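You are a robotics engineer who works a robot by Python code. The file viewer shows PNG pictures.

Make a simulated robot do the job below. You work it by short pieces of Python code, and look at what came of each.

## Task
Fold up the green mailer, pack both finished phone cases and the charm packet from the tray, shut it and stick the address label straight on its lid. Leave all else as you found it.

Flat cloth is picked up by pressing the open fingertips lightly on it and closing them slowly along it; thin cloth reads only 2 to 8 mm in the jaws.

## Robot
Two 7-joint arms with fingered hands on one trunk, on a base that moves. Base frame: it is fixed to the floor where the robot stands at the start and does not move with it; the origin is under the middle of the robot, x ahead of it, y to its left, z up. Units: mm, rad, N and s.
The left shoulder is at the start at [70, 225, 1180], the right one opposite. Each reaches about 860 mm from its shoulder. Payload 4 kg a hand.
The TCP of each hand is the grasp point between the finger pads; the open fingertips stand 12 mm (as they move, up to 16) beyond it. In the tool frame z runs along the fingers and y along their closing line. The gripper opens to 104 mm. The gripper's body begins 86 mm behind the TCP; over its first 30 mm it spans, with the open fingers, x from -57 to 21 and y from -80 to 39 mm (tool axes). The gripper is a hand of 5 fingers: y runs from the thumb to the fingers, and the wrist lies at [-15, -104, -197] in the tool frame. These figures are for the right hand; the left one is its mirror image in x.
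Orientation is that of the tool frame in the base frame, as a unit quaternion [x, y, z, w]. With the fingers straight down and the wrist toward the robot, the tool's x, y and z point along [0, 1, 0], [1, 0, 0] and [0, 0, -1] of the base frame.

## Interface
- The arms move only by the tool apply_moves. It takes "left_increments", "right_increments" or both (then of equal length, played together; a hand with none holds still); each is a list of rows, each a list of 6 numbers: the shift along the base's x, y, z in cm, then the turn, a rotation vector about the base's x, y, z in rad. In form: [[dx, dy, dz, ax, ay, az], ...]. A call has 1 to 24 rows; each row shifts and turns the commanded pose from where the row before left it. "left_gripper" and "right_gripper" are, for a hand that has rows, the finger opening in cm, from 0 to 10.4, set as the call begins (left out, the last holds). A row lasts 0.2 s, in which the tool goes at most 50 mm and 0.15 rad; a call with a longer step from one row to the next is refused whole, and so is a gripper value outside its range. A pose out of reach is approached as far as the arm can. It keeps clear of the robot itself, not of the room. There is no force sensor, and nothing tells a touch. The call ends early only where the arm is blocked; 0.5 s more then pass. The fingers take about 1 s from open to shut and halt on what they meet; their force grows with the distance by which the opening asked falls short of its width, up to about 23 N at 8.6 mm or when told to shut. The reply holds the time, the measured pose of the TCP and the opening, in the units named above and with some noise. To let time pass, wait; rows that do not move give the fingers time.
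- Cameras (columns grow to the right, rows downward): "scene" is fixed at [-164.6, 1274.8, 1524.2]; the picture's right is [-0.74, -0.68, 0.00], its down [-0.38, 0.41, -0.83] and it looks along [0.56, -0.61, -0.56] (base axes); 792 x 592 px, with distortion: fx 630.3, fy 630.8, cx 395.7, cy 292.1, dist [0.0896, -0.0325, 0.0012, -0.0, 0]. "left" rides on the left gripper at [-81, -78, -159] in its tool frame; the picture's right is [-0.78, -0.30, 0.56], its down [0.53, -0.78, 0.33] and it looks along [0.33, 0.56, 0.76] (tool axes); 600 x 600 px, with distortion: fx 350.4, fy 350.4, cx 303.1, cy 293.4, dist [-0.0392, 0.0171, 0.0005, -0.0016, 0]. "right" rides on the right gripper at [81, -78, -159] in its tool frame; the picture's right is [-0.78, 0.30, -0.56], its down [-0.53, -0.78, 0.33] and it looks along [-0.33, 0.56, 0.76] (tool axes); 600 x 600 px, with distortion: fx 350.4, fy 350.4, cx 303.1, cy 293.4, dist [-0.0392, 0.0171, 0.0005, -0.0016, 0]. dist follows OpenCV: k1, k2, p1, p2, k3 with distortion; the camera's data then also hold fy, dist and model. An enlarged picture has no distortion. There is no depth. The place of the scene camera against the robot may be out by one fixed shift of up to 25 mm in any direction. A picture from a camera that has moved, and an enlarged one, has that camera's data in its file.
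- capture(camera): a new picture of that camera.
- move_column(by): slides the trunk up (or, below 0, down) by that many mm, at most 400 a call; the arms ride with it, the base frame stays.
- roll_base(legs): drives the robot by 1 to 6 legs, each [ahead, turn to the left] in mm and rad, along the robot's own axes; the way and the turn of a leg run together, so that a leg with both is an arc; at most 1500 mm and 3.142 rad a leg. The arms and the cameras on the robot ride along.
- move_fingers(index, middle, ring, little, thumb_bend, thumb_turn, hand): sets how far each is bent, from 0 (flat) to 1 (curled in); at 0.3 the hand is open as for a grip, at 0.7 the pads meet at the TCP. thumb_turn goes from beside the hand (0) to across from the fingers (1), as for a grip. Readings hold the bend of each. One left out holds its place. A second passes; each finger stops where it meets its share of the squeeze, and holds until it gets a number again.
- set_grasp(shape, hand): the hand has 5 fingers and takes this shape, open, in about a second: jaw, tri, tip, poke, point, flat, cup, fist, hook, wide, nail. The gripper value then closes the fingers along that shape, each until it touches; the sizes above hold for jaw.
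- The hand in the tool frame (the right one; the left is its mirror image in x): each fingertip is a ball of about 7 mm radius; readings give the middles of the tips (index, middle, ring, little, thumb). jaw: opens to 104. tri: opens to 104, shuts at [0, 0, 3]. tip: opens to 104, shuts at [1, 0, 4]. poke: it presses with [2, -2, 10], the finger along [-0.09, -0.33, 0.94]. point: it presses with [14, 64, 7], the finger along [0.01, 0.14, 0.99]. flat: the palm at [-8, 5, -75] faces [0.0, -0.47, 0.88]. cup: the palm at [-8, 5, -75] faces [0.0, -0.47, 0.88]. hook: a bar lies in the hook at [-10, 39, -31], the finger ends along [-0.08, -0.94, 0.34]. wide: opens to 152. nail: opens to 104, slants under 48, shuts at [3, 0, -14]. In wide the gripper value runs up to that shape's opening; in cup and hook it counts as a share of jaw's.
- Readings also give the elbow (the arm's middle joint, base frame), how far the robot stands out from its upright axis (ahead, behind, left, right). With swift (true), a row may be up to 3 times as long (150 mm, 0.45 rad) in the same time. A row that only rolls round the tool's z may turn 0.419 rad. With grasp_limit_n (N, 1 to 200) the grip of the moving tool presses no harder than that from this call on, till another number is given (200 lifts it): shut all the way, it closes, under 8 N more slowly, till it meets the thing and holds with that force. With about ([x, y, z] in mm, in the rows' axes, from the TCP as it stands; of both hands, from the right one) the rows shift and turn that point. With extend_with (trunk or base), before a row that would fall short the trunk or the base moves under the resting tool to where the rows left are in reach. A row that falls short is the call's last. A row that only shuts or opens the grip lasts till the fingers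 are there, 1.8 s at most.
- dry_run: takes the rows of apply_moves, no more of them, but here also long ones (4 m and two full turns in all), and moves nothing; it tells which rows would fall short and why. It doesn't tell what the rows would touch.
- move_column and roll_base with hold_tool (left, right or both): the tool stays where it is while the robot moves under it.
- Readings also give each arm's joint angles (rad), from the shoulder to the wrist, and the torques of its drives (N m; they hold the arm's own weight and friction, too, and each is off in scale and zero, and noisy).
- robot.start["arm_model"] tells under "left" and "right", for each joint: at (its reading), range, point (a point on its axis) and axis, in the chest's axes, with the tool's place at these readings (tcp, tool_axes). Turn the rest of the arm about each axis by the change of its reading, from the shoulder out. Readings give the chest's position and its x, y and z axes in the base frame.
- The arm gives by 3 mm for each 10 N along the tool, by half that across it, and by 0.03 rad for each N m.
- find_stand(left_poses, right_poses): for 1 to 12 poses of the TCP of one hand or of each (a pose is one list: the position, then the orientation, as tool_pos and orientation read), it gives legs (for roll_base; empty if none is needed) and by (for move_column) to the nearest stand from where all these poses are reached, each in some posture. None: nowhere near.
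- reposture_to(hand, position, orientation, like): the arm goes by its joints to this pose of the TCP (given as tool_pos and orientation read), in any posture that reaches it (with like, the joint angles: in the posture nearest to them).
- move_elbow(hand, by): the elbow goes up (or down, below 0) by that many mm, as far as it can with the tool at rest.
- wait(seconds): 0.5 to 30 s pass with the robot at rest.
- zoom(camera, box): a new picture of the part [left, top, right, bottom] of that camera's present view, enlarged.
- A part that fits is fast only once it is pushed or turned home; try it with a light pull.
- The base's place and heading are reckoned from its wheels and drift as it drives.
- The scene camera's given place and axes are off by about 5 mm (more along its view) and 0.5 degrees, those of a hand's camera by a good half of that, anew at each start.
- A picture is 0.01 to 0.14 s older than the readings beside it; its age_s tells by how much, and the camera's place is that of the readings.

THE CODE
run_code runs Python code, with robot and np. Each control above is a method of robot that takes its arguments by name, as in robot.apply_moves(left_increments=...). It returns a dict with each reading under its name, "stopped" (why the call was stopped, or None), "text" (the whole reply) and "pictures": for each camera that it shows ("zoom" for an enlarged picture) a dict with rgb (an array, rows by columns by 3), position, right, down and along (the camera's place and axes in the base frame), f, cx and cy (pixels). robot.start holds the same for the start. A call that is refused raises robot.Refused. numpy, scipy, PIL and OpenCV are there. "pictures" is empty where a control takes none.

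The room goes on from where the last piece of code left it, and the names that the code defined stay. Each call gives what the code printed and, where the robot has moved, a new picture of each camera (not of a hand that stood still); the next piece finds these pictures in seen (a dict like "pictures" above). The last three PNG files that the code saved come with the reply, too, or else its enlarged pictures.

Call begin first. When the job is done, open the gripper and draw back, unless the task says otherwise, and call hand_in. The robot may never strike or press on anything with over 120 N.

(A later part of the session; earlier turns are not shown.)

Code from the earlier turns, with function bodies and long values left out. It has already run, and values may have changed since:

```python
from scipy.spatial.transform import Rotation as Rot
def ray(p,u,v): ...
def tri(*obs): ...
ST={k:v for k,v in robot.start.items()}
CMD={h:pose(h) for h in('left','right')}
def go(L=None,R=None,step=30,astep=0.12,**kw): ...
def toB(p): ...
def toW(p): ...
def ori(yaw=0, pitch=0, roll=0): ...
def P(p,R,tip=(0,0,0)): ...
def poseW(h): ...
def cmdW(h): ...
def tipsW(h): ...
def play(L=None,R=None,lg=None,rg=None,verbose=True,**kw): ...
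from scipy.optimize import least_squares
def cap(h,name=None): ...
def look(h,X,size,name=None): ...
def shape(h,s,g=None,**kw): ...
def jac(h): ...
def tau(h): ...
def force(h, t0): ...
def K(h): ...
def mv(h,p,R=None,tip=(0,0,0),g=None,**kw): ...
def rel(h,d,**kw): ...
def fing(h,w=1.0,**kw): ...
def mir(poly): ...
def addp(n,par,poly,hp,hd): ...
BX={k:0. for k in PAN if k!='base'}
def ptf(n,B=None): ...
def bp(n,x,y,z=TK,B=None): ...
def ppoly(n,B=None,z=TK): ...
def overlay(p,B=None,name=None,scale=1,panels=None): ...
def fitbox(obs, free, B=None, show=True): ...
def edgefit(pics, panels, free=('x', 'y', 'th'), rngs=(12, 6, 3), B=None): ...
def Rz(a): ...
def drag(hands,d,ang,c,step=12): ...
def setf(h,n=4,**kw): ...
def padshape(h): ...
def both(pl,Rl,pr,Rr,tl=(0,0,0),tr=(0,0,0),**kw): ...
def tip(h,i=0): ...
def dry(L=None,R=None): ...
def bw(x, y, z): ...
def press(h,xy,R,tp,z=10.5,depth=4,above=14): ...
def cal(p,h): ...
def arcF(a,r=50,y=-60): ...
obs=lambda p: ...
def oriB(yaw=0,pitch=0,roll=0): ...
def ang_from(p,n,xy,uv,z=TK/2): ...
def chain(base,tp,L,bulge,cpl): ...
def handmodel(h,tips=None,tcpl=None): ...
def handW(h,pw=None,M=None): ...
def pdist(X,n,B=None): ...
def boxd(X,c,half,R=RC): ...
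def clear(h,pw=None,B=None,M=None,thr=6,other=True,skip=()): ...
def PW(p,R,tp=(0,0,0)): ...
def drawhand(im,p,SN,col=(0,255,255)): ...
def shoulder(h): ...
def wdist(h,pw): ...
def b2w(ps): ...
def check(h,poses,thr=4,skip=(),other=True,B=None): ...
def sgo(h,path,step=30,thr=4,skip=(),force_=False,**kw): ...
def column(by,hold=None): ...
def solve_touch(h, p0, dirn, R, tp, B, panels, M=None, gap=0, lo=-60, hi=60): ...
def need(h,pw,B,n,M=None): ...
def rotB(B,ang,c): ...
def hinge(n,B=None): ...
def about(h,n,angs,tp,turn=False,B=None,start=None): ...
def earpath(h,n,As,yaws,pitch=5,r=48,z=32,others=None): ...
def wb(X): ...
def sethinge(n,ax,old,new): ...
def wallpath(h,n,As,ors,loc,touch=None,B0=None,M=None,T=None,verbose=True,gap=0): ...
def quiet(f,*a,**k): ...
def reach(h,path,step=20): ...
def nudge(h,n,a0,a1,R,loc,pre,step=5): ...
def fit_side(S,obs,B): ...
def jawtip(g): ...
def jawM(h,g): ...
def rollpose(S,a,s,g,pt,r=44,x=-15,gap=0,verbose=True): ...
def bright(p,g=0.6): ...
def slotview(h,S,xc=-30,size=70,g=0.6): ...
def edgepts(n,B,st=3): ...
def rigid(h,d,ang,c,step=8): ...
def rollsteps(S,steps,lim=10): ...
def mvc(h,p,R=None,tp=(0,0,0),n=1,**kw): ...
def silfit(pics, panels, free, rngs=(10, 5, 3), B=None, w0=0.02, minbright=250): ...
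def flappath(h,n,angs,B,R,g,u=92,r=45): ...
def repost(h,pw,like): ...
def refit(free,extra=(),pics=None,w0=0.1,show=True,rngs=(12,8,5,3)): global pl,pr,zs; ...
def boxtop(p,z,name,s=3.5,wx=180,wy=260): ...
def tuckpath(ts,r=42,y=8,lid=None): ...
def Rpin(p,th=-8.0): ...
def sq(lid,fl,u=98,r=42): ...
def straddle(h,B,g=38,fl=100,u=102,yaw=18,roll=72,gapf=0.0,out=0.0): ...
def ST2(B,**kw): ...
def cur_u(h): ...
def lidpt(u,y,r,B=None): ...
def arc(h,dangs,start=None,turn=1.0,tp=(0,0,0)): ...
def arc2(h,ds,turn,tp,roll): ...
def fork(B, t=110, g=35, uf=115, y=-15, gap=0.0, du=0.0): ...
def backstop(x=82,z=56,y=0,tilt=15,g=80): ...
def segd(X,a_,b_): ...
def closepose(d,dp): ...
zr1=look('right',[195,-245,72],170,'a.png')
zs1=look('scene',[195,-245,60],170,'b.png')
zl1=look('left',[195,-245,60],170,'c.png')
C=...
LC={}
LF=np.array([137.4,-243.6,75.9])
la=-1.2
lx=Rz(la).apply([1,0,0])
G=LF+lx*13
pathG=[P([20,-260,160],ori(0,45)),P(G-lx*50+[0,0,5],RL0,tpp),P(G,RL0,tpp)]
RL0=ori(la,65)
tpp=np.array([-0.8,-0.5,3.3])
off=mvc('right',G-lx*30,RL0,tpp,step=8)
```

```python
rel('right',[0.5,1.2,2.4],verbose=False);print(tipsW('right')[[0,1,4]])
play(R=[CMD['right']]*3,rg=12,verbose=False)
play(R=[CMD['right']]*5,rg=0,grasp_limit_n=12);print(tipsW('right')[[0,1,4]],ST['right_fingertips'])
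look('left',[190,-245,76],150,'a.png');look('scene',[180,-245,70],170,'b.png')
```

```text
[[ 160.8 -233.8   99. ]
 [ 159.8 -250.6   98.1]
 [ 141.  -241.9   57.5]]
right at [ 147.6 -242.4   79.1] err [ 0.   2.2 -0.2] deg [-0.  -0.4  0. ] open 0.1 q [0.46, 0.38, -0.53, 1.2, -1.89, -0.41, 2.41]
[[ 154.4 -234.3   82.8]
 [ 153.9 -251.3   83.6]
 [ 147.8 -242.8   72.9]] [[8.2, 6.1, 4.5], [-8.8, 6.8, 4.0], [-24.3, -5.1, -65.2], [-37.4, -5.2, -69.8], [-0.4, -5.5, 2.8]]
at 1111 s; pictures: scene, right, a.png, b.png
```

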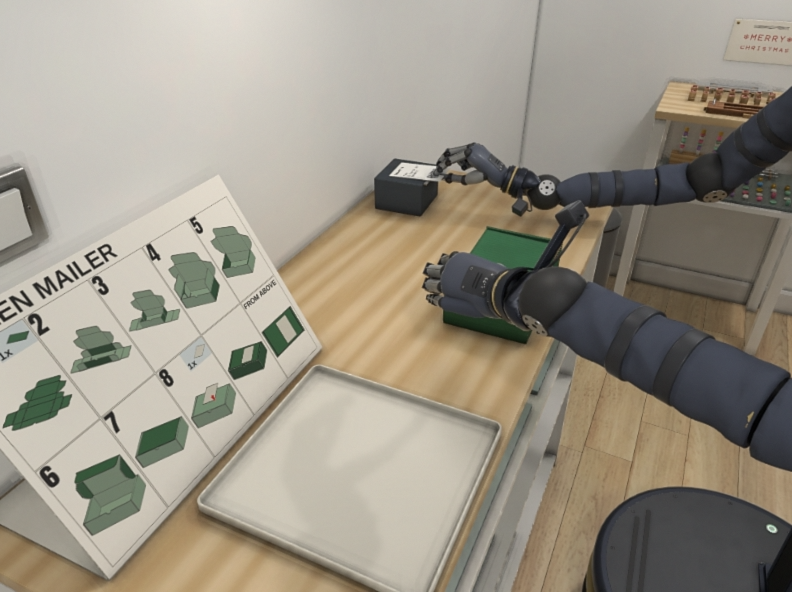

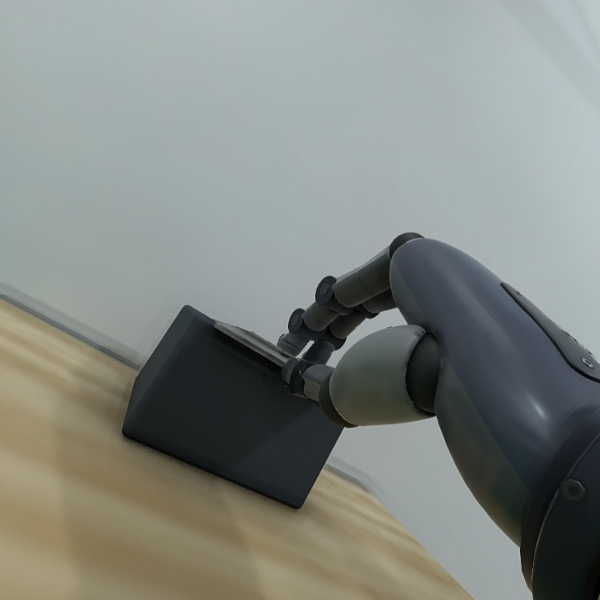

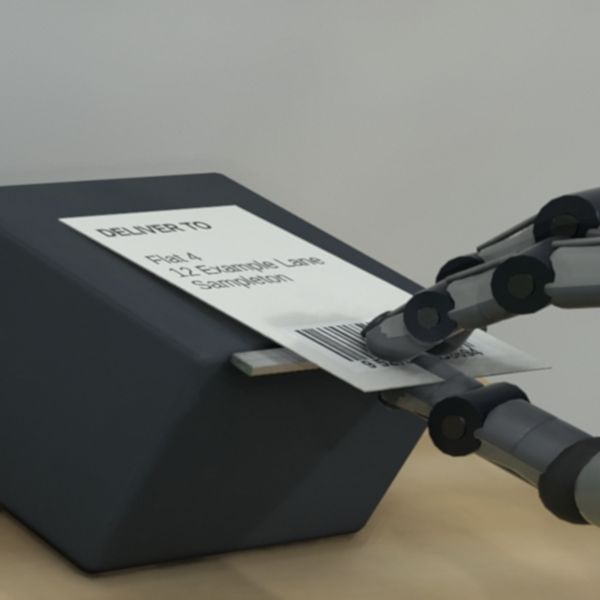

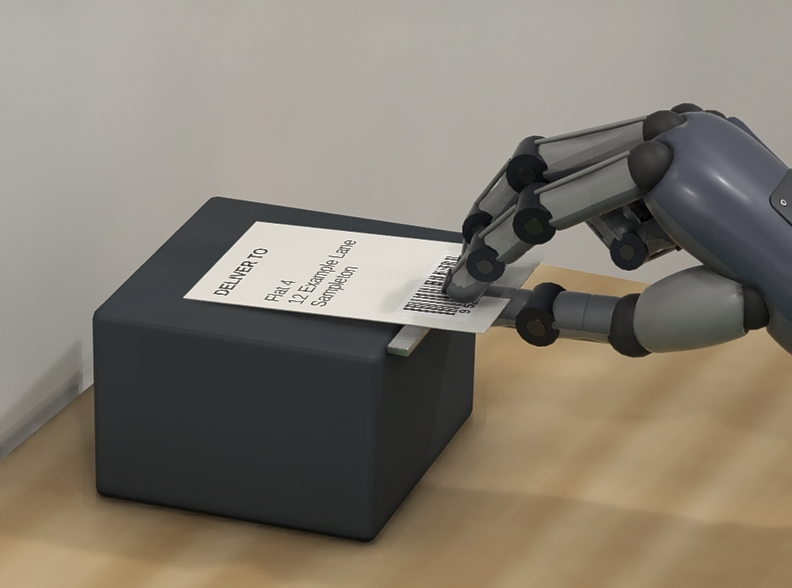

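```python
G1=cmdW('right')[0]+cmdW('right')[1].apply(tpp)
pth=[P(G1+[dx,0,dz],ori(la,p),tpp) for dx,dz,p in ((-1,8,67),(-4,20,71),(-9,38,76),(-15,60,82))]
print(check('right',pth,thr=20,skip=('disp',)),reach('right',pth))
go(R=pth,step=4,astep=0.04)
look('left',[180,-245,110],190,'a.png');look('scene',[170,-245,100],220,'b.png')
```

```text
({}, (549, 550)) (True, 'every row is in reach')
right at [ 133.8 -242.3  137.2] err [ 1.6  2.3 -1.2] deg [ 0.   0.1 -0.1] open 0.1 q [0.49, 0.43, -0.63, 1.2, -2.08, -0.71, 2.64]
at 1115 s; pictures: scene, right, a.png, b.png
```

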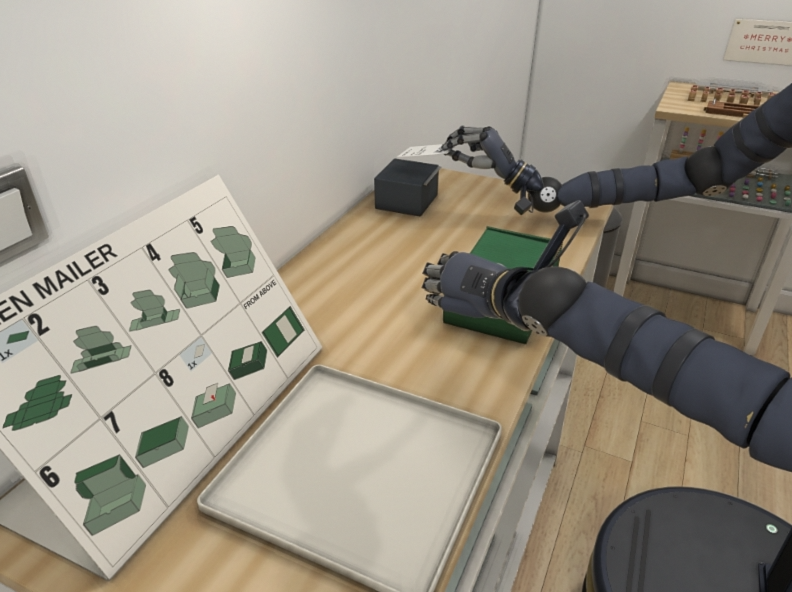

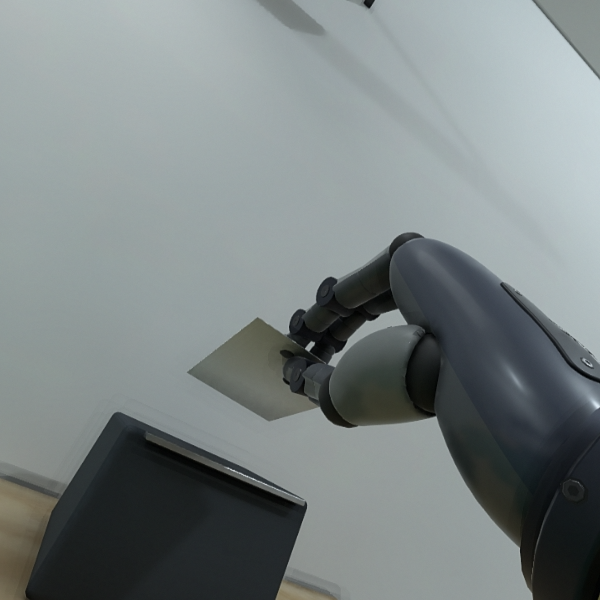

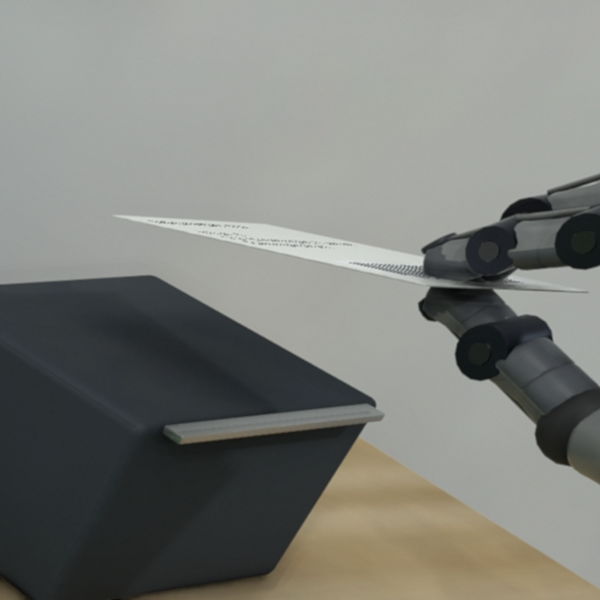

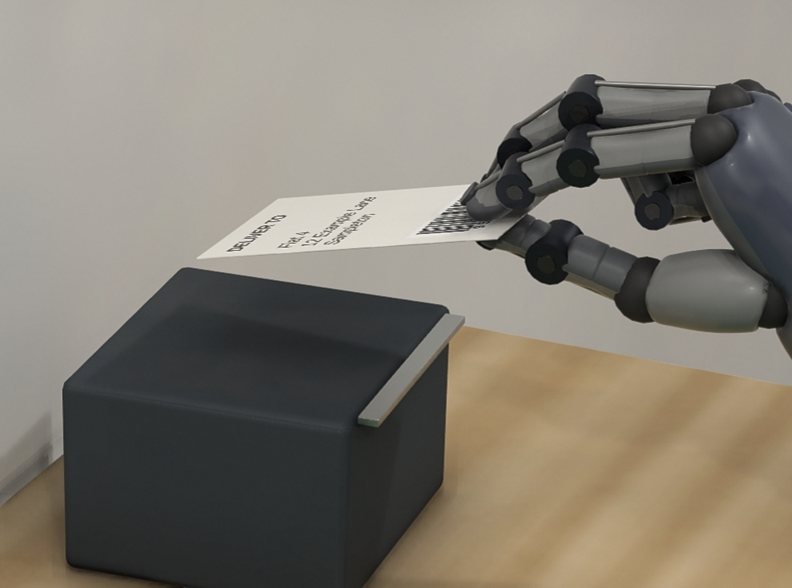

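```python
Rb=oriB(0,75)
pth=[P([100,-243,185],ori(la,78),tpp),P([0,-120,190],Rb,tpp),P(bw(-42,0,170),Rb,tpp),P(bw(-42,0,135),Rb,tpp)]
sgo('right',pth,step=18)
print(toW(ST['right_elbow']))
sgo('left',[P([-10,250,190],ori(-25,5,-35))])
X=bw(0,0,100)
zl=look('left',X,300,'a.png');zs=look('scene',X,320,'b.png');zr=look('right',bw(0,0,115),200,'c.png')
```

```text
right at [-101.6   63.3  135.3] err [ 0.9  1.5 -1. ] deg [-0.5 -0.1  0.3] open 0.1 q [0.06, 0.04, -1.03, 1.74, -1.85, -1.03, 1.59]
[-493.4 -194.4   53.5]
left at [ -9.1 250.6 189.5] err [ 0.9  0.6 -0.5] deg [ 0.  -0.3 -0.2] open 80.6 q [0.68, 1.0, -0.48, 1.68, 1.66, -1.1, 0.18]
at 1122 s; pictures: scene, right, left, a.png, b.png, c.png
```

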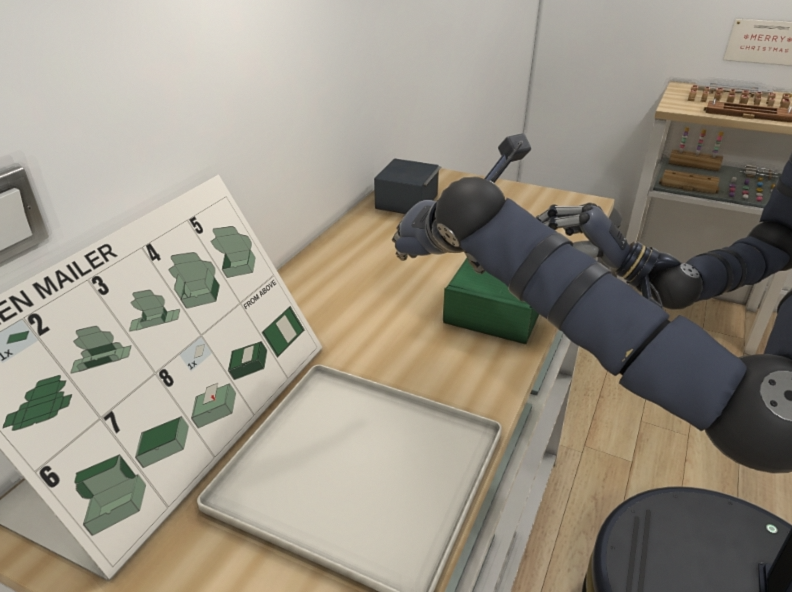

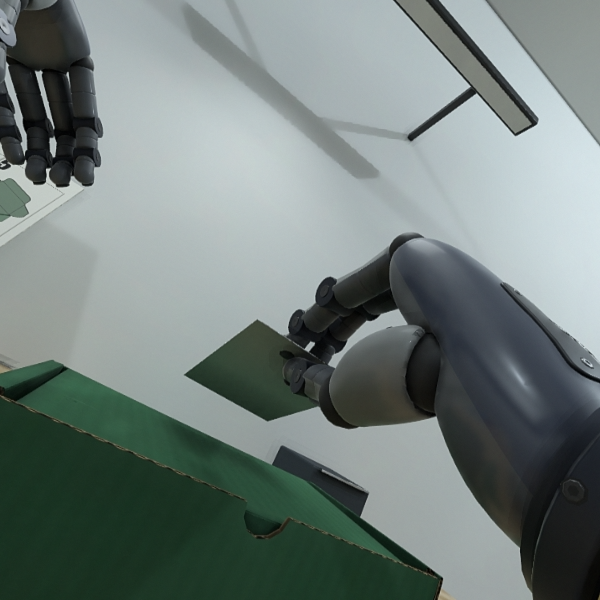

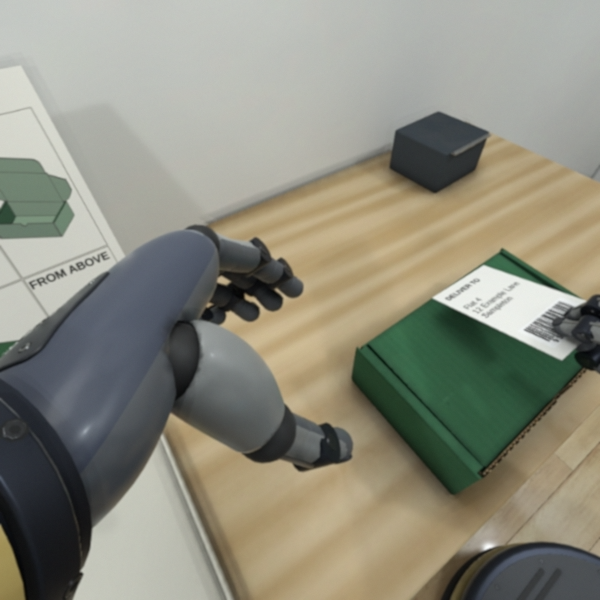

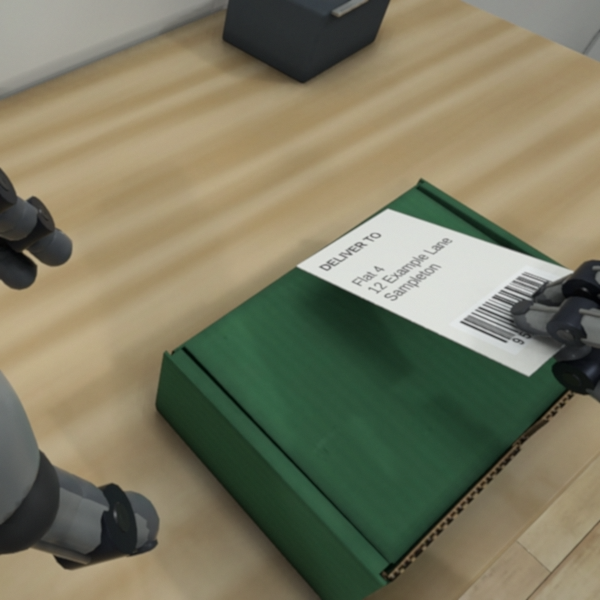

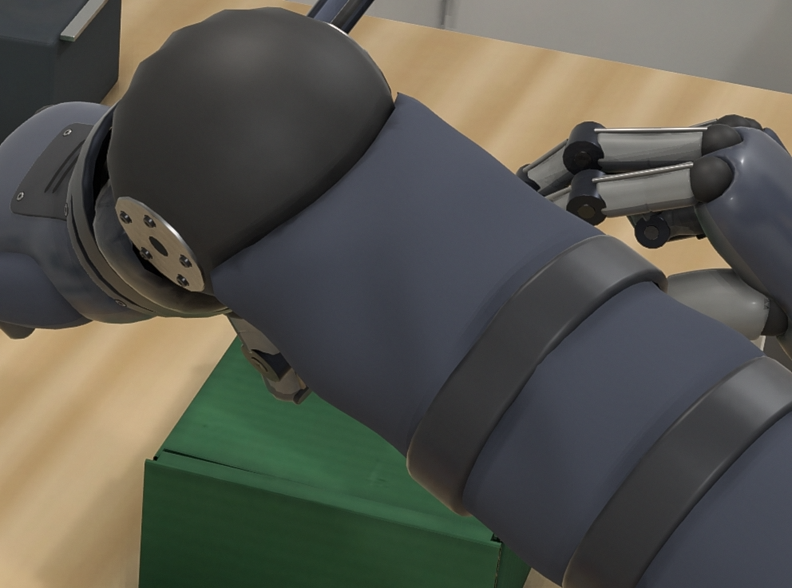

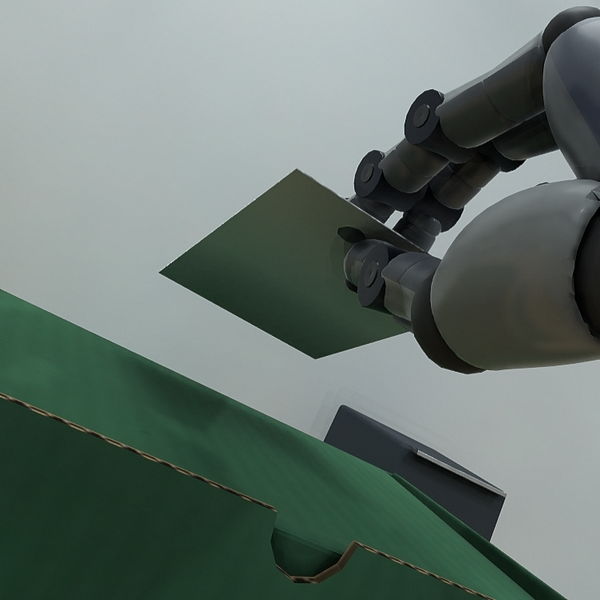

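```python
LL,LW=113.0,75.6
LCO={'BL':[LL/2,LW/2,0],'BR':[LL/2,-LW/2,0],'FL':[-LL/2,LW/2,0],'FR':[-LL/2,-LW/2,0]}
def fitlabel(obs,x0):
    def res(v):
        R=Rot.from_euler('xyz',v[3:],degrees=True);o_=[]
        for p,k,uv in obs:
            X=v[:3]+R.apply(LCO[k]);o,d=ray(p,*uv);d=d/np.linalg.norm(d);e=X-o;o_+=list(e-d*(e@d))
        return np.array(o_)
    s=least_squares(res,x0);R=Rot.from_euler('xyz',s.x[3:],degrees=True)
    print('centre(box)',np.round(wb(s.x[:3]),1),'roll,pitch,yaw-th',np.round(s.x[3:]-[0,0,BX['th']],2),'res',np.round(np.linalg.norm(s.fun.reshape(-1,3),axis=1),1))
    print({k:np.round(wb(s.x[:3]+R.apply(v)),1) for k,v in LCO.items()})
    return s.x[:3],R
obs=[(zl,'BL',(297,266)),(zl,'BR',(387,208)),(zl,'FL',(529,376)),(zr,'BL',(159,272)),(zr,'BR',(315,359)),(zr,'FL',(297,169))]
cL,RLab=fitlabel(obs,np.r_[bw(0,0,118),0,20,BX['th']])
pl=cap('left')
B=dict(BX);silfit([pl,zl],['sL','sR','base','back','front'],['x','y','th'],B=B,rngs=(5,3));overlay(zl,BX,name='a.png',panels=['lid','pL','pR','sL','front'])
boxtop(zl,69.5,'b.png')
```

```text
centre(box) [ -0.6  -0.6 119.7] roll,pitch,yaw-th [ 1.1 19.7 -0.7] res [0.5 0.4 0.5 0.1 0.6 0.7]
{'BL': array([ 53.2,  36.5, 101.3]), 'BR': array([ 51.8, -39. ,  99.9]), 'FL': array([-53.1,  37.8, 139.5]), 'FR': array([-54.5, -37.8, 138.1])}
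{'x': -61.0, 'y': 60.1, 'th': -4.2} {'sL': 11, 'sR': 18, 'back': 38} rms 0.77
at 1122 s; pictures: a.png, b.png
```

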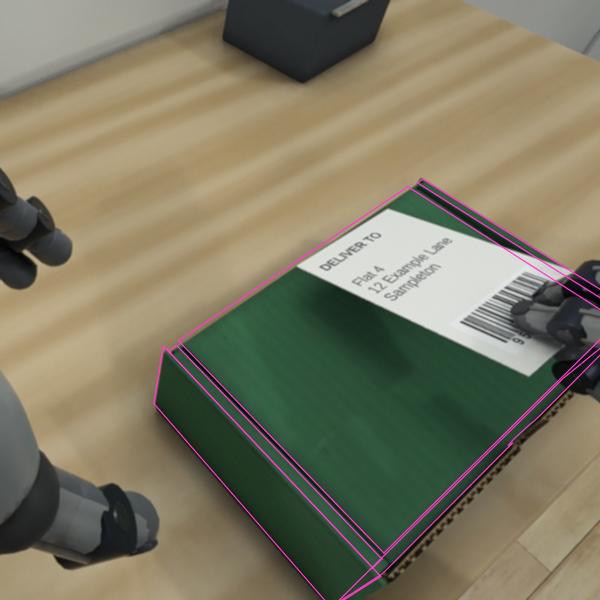

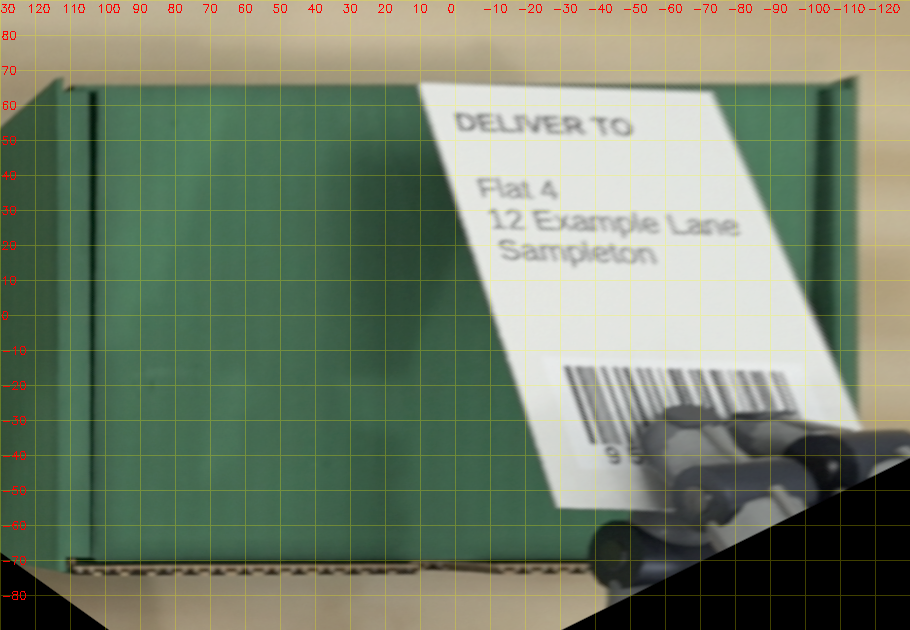

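```python
LIDZ=69.3;TC=np.array([-2.3,0.8])
def label_target(cL,RLab,gap,tilt=None):
    p,R=poseW('right');pc,Rc=cmdW('right')
    if tilt is None: tilt=RLab.as_euler('xyz',degrees=True)[1]
    Rt=Rz(BX['th'])*Rot.from_euler('y',tilt,degrees=True);Q=Rt*RLab.inv()
    far=cL+RLab.apply([LL/2,0,0]);tgt=bw(TC[0]+LL/2,TC[1],LIDZ+gap)
    pn=tgt+Q.apply(p-far);return pn+(pc-p),Q*Rc
p_,R_=label_target(cL,RLab,4)
print(clear('right',(p_,R_),thr=15,B=dict(BX,x=-60,y=58.6)),reach('right',[P(p_,R_)]))
mv('right',p_,R_,step=5)
zl=look('left',bw(0,0,85),230,'a.png');zr=look('right',bw(0,0,90),170,'b.png')
```

```text
{} (True, 'every row is in reach')
right at [-98.4  64.7 106.3] err [ 2.3  2.1 -2.7] deg [-0.3 -0.   0.1] open 0.1 q [0.07, 0.06, -1.05, 1.66, -1.88, -1.05, 1.68]
at 1124 s; pictures: scene, right, a.png, b.png
```

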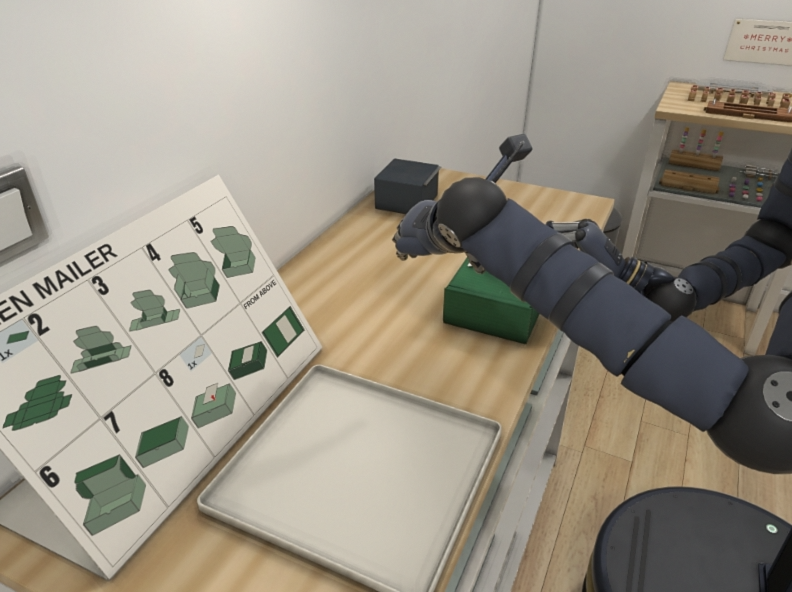

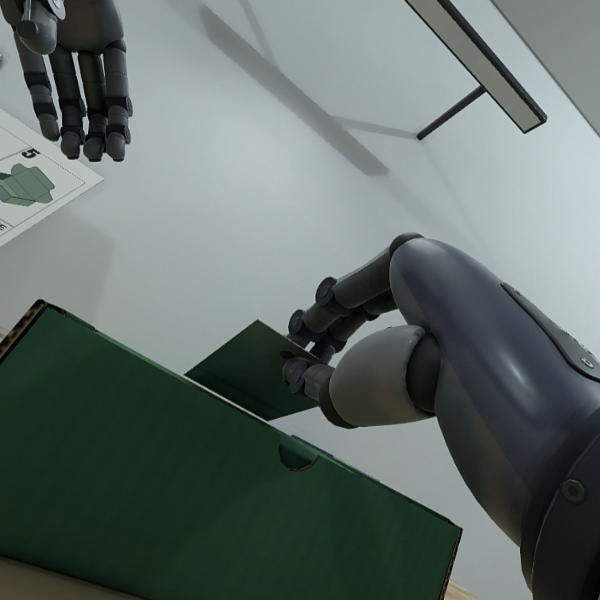

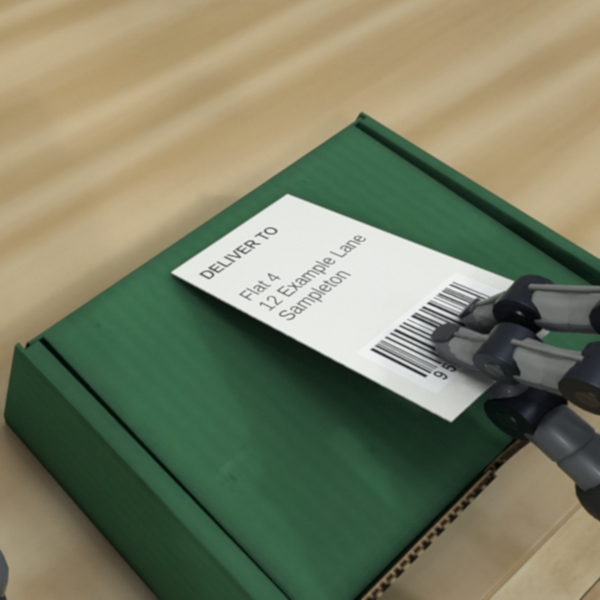

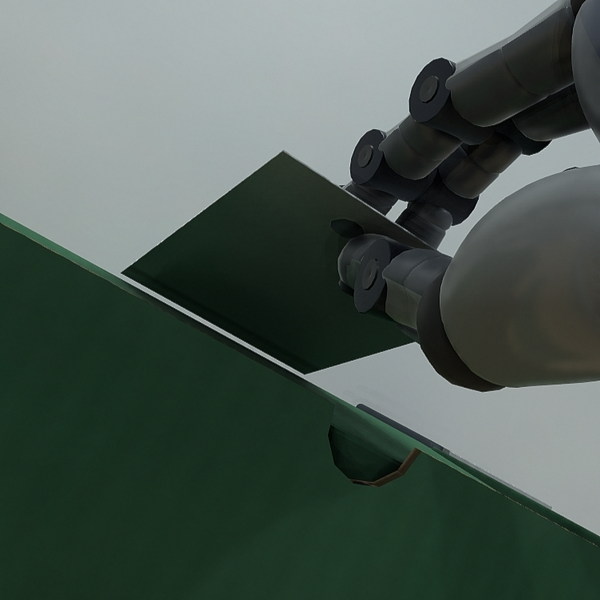

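```python
obs=[(zl,'BL',(170,272)),(zl,'BR',(288,194)),(zl,'FL',(452,422)),(zr,'BL',(121,273)),(zr,'BR',(306,374)),(zr,'FL',(283,150))]
cL,RLab=fitlabel(obs,np.r_[bw(0,0,92),0,20,BX['th']])
boxtop(look('left',bw(0,0,70),300),70.5,'a.png')
```

```text
centre(box) [ 1.9  1.3 92.4] roll,pitch,yaw-th [-0.1 19.8 -0.4] res [0.6 0.6 1.1 0.5 0.5 0.7]
{'BL': array([55.3, 38.7, 73.2]), 'BR': array([ 54.8, -36.9,  73.3]), 'FL': array([-51. ,  39.5, 111.5]), 'FR': array([-51.5, -36.1, 111.5])}
at 1124 s; pictures: a.png
```

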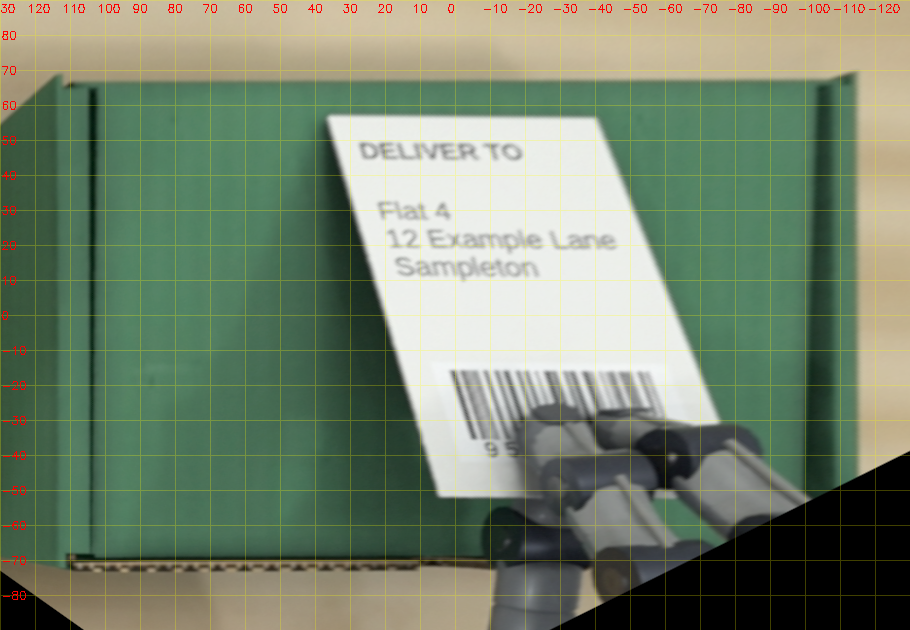

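```python
far=cL+RLab.apply([LL/2,0,0]);pc,Rc=cmdW('right');Q=Rz(0.6)
mv('right',far+Q.apply(pc-far)+bw(-0.8,0,0)-bw(0,0,0),Q*Rc,verbose=False)
shape('left','poke');ftl=np.array(ST['left_fingertips']);print(ftl)
tpk=ftl[0];Rk=oriB(-75,12)
tgt=bw(44,1,69.3+3.5+7)
print(clear('left',PW(tgt,Rk,tpk),thr=25),wdist('left',PW(tgt,Rk,tpk)))
S,N=handW('left',PW(tgt,Rk,tpk));loc_=RLab.inv().apply(S[:,:3]-(cL-[0,0,4]));m=(abs(loc_[:,0])<LL/2+8)&(abs(loc_[:,1])<LW/2+8)
print(sorted([(round(float(z-r),1),str(n)) for z,r,n in zip(loc_[m,2],S[m,3],N[m])])[:6])
sgo('left',[P(tgt+[10,90,90],oriB(-55,10,-10),tpk),P(tgt+[3,0,40],Rk,tpk)],step=20)
off=mvc('left',tgt+[0,0,18],Rk,tpk,step=8)
pl=cap('left')
```

```text
[[ -2.6   0.5   3.8]
 [  9.1  -3.9 -46.9]
 [ 24.8  -6.6 -54.7]
 [ 36.2  -8.8 -62.2]
 [ -6.2  -2.6 -40.5]]
{'back': ('idx3', 18.6), 'lid': ('idx3', 2.5)} 491.8632133704197
[(-1.1, 'idx3'), (3.9, 'idx3'), (8.8, 'idx3'), (13.6, 'idx2'), (13.8, 'idx3'), (16.5, 'th2')]
left at [ -8.4  58.9 123.5] err [-0.1  1.7  0.1] deg [-0.1  0.   0.1] open 0.0 q [0.89, 0.52, -0.78, 1.55, 1.46, -1.19, -0.66]
left tip at [-13.   54.2  98.6]
at 1131 s; pictures: scene, left
```

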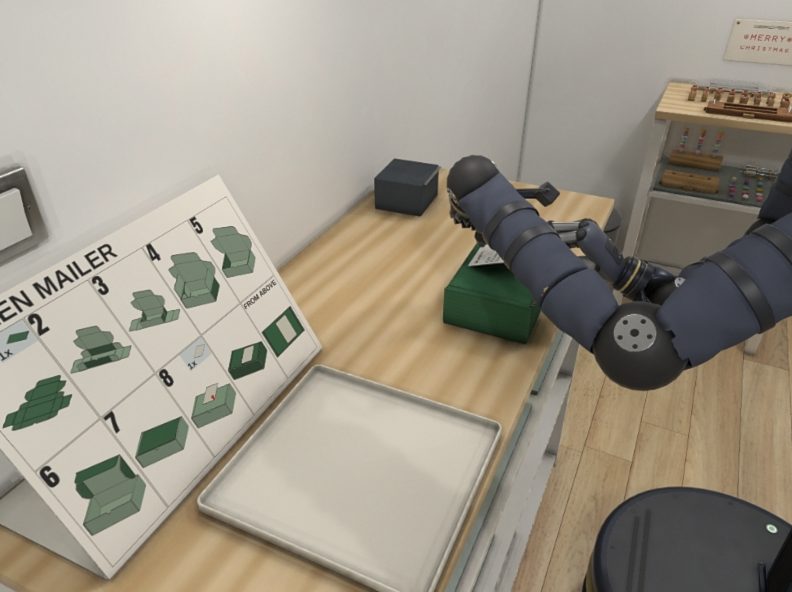

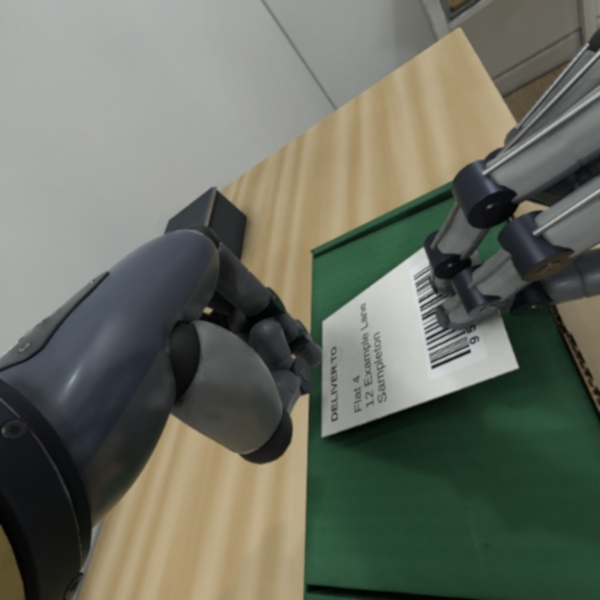

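```python
ex=Rz(BX['th']).apply([1,0,0])
rel('right',[0,0,-4.0],step=2,verbose=False)
rel('right',-ex*1.5+[0,0,-5],step=2,verbose=False)
print(clear('right',thr=20,B=dict(BX,x=-60,y=58.6)))
t0=tau('left')
mv('left',tgt+off+[0,0,3],Rk,tpk,step=4,verbose=False);print(np.round(wb(tipsW('left')[0]),1),force('left',t0))
mv('left',tgt+off+[0,0,-5],Rk,tpk,step=2,verbose=False);print(np.round(wb(tipsW('left')[0]),1),force('left',t0))
zl=look('left',bw(10,0,75),200,'a.png');zr=look('right',bw(0,0,85),170,'b.png')
```

```text
{'front': ('th2', 19.3), 'lid': ('th2', 16.5), 'tuck': ('th2', 18.1)}
[44.   0.6 83.6] [ 0.7 -0.3  0.2]
[44.2  1.6 80.4] [ 2.5 -0.9  7. ]
at 1136 s; pictures: scene, right, left, a.png, b.png
```

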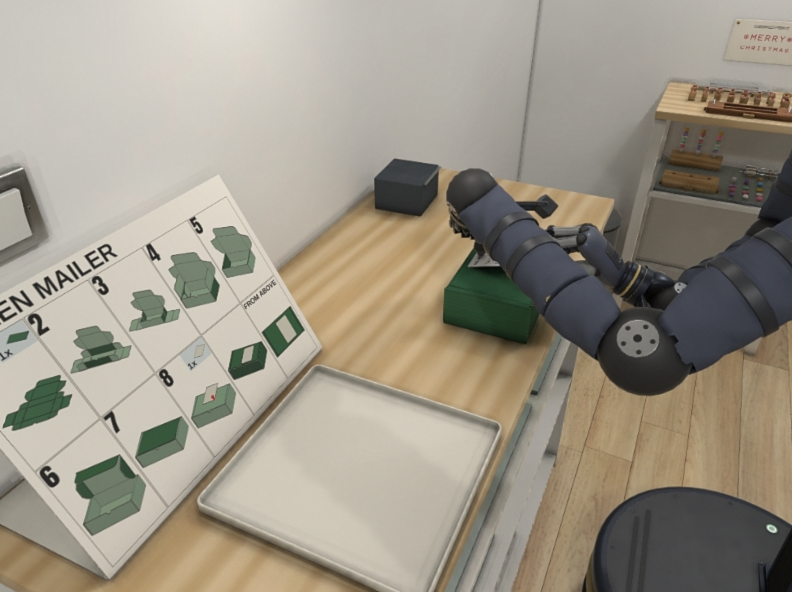

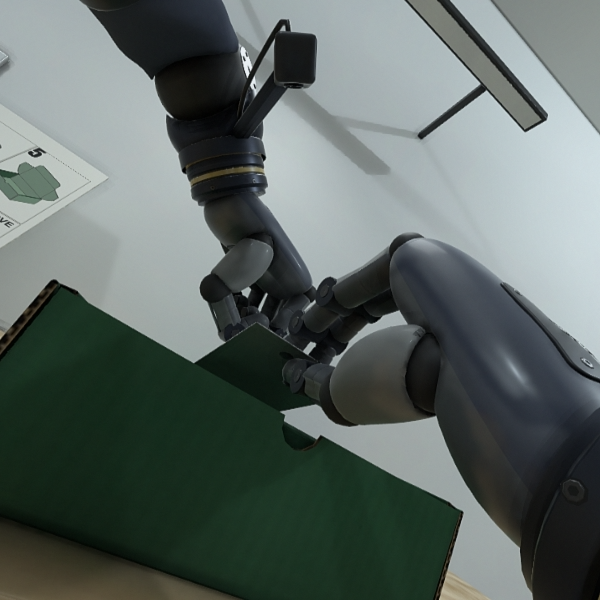

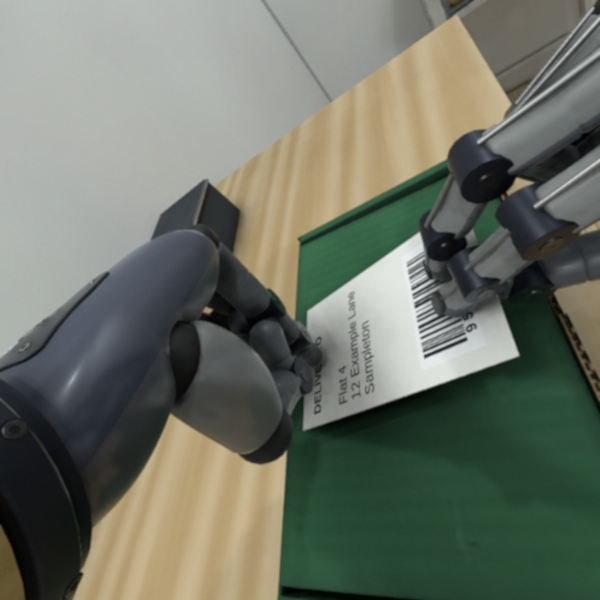

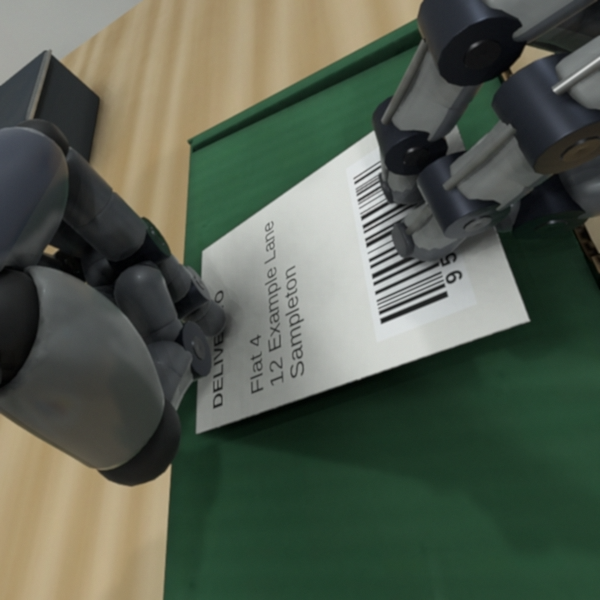

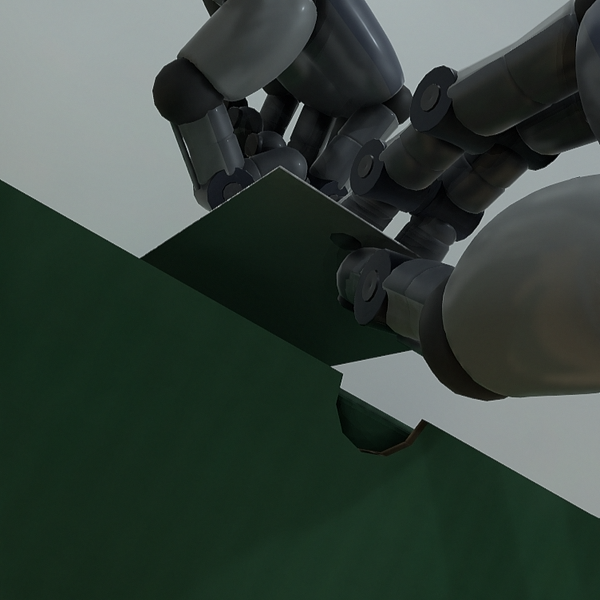

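```python
play(R=[CMD['right']]*5,rg=16,verbose=False);print(clear('right',thr=20,B=dict(BX,x=-60,y=58.6)),[np.round(wb(t),1) for t in tipsW('right')[[0,4]]])
zl=look('left',bw(10,0,75),200,'a.png')
rel('right',-ex*16+[0,0,-2],step=2,verbose=False)
rel('right',-ex*24,step=3,verbose=False)
print(np.round(wb(tipsW('left')[0]),1),force('left',t0))
zl=look('left',bw(10,0,75),200,'b.png')
```

```text
{'front': ('th2', 7.3), 'lid': ('th2', 3.4), 'tuck': ('th2', 4.9)} [array([-36.1,  11.4, 113.2]), array([-44.9,   1.5,  84.7])]
[42.7  6.  77.9] [0.5 0.2 2.4]
at 1143 s; pictures: scene, right, left, a.png, b.png
```

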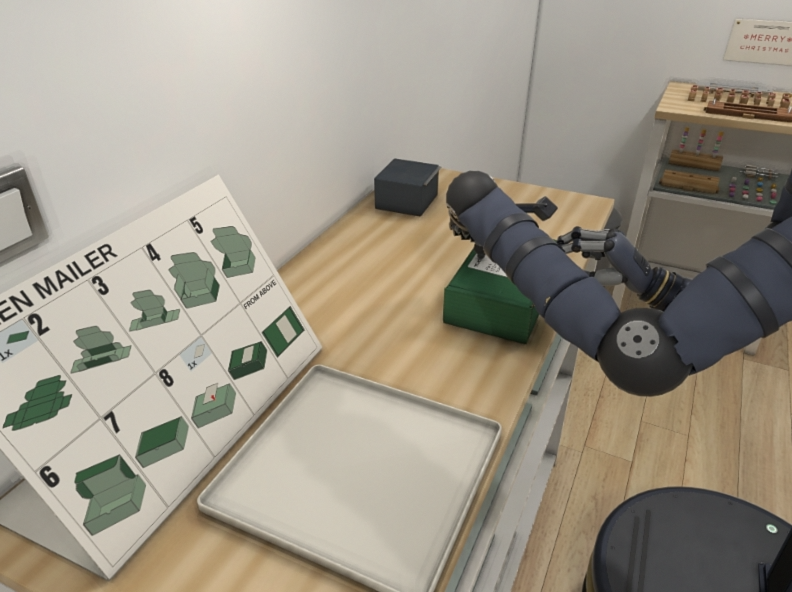

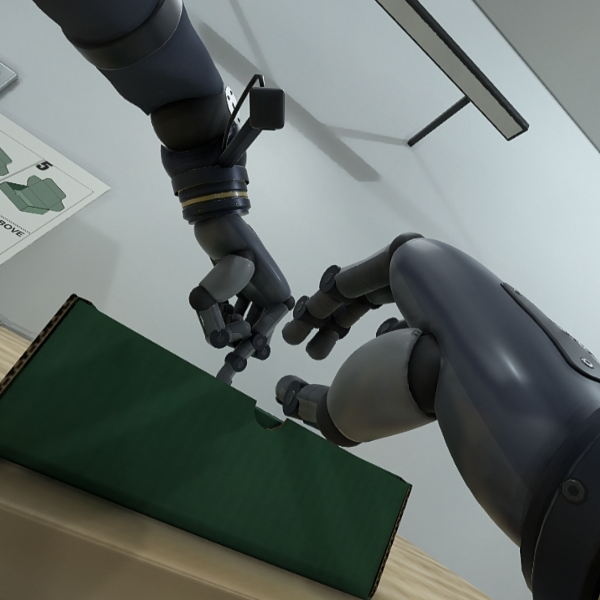

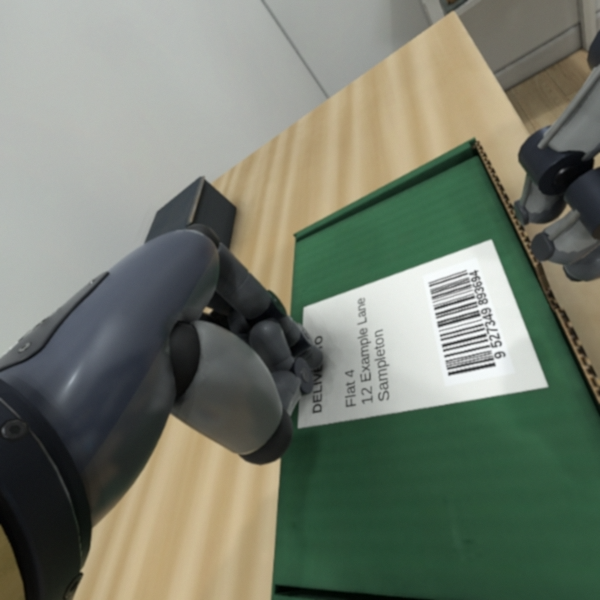

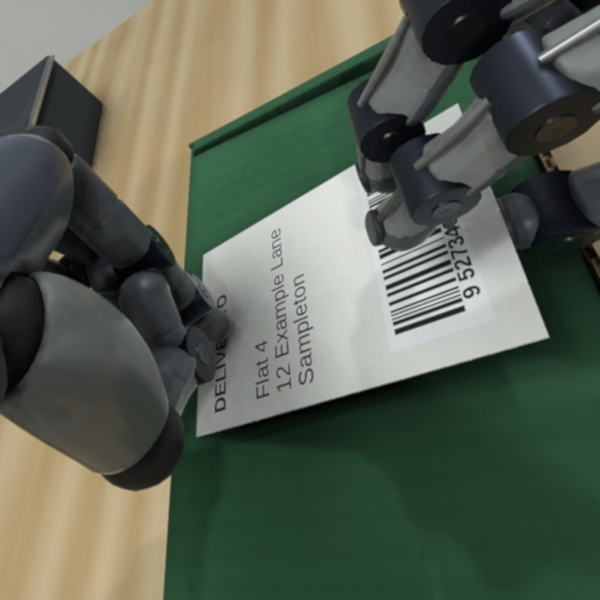

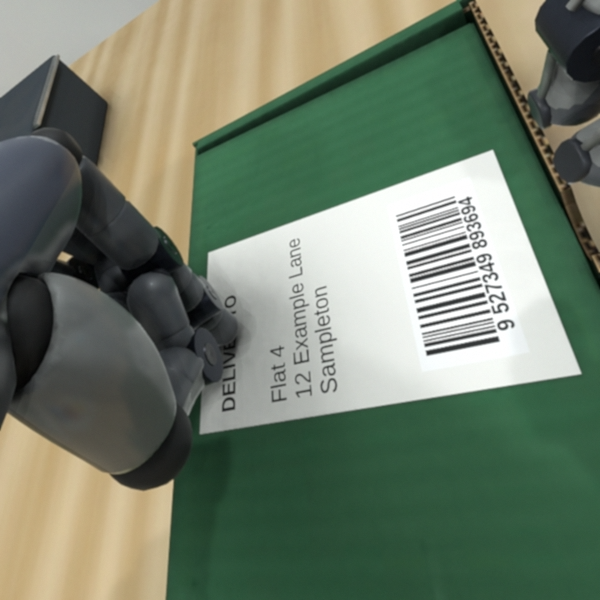

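```python
rel('right',-ex*15+[0,0,50],step=12,verbose=False)
sgo('right',[P([-120,-60,180],ori(0,55)),P([-70,-180,200],ori(15,25,20))])
boxtop(cap('left'),69.8,'a.png')
boxtop(look('right',bw(0,0,70),280),69.8,'b.png')
```

```text
right at [ -69.3 -179.5  199. ] err [ 0.7  0.5 -1. ] deg [-0.2 -0.1  0.1] open 15.7 q [0.36, 0.93, -0.34, 2.24, 0.8, -0.93, 0.73]
at 1148 s; pictures: scene, right, a.png, b.png
```

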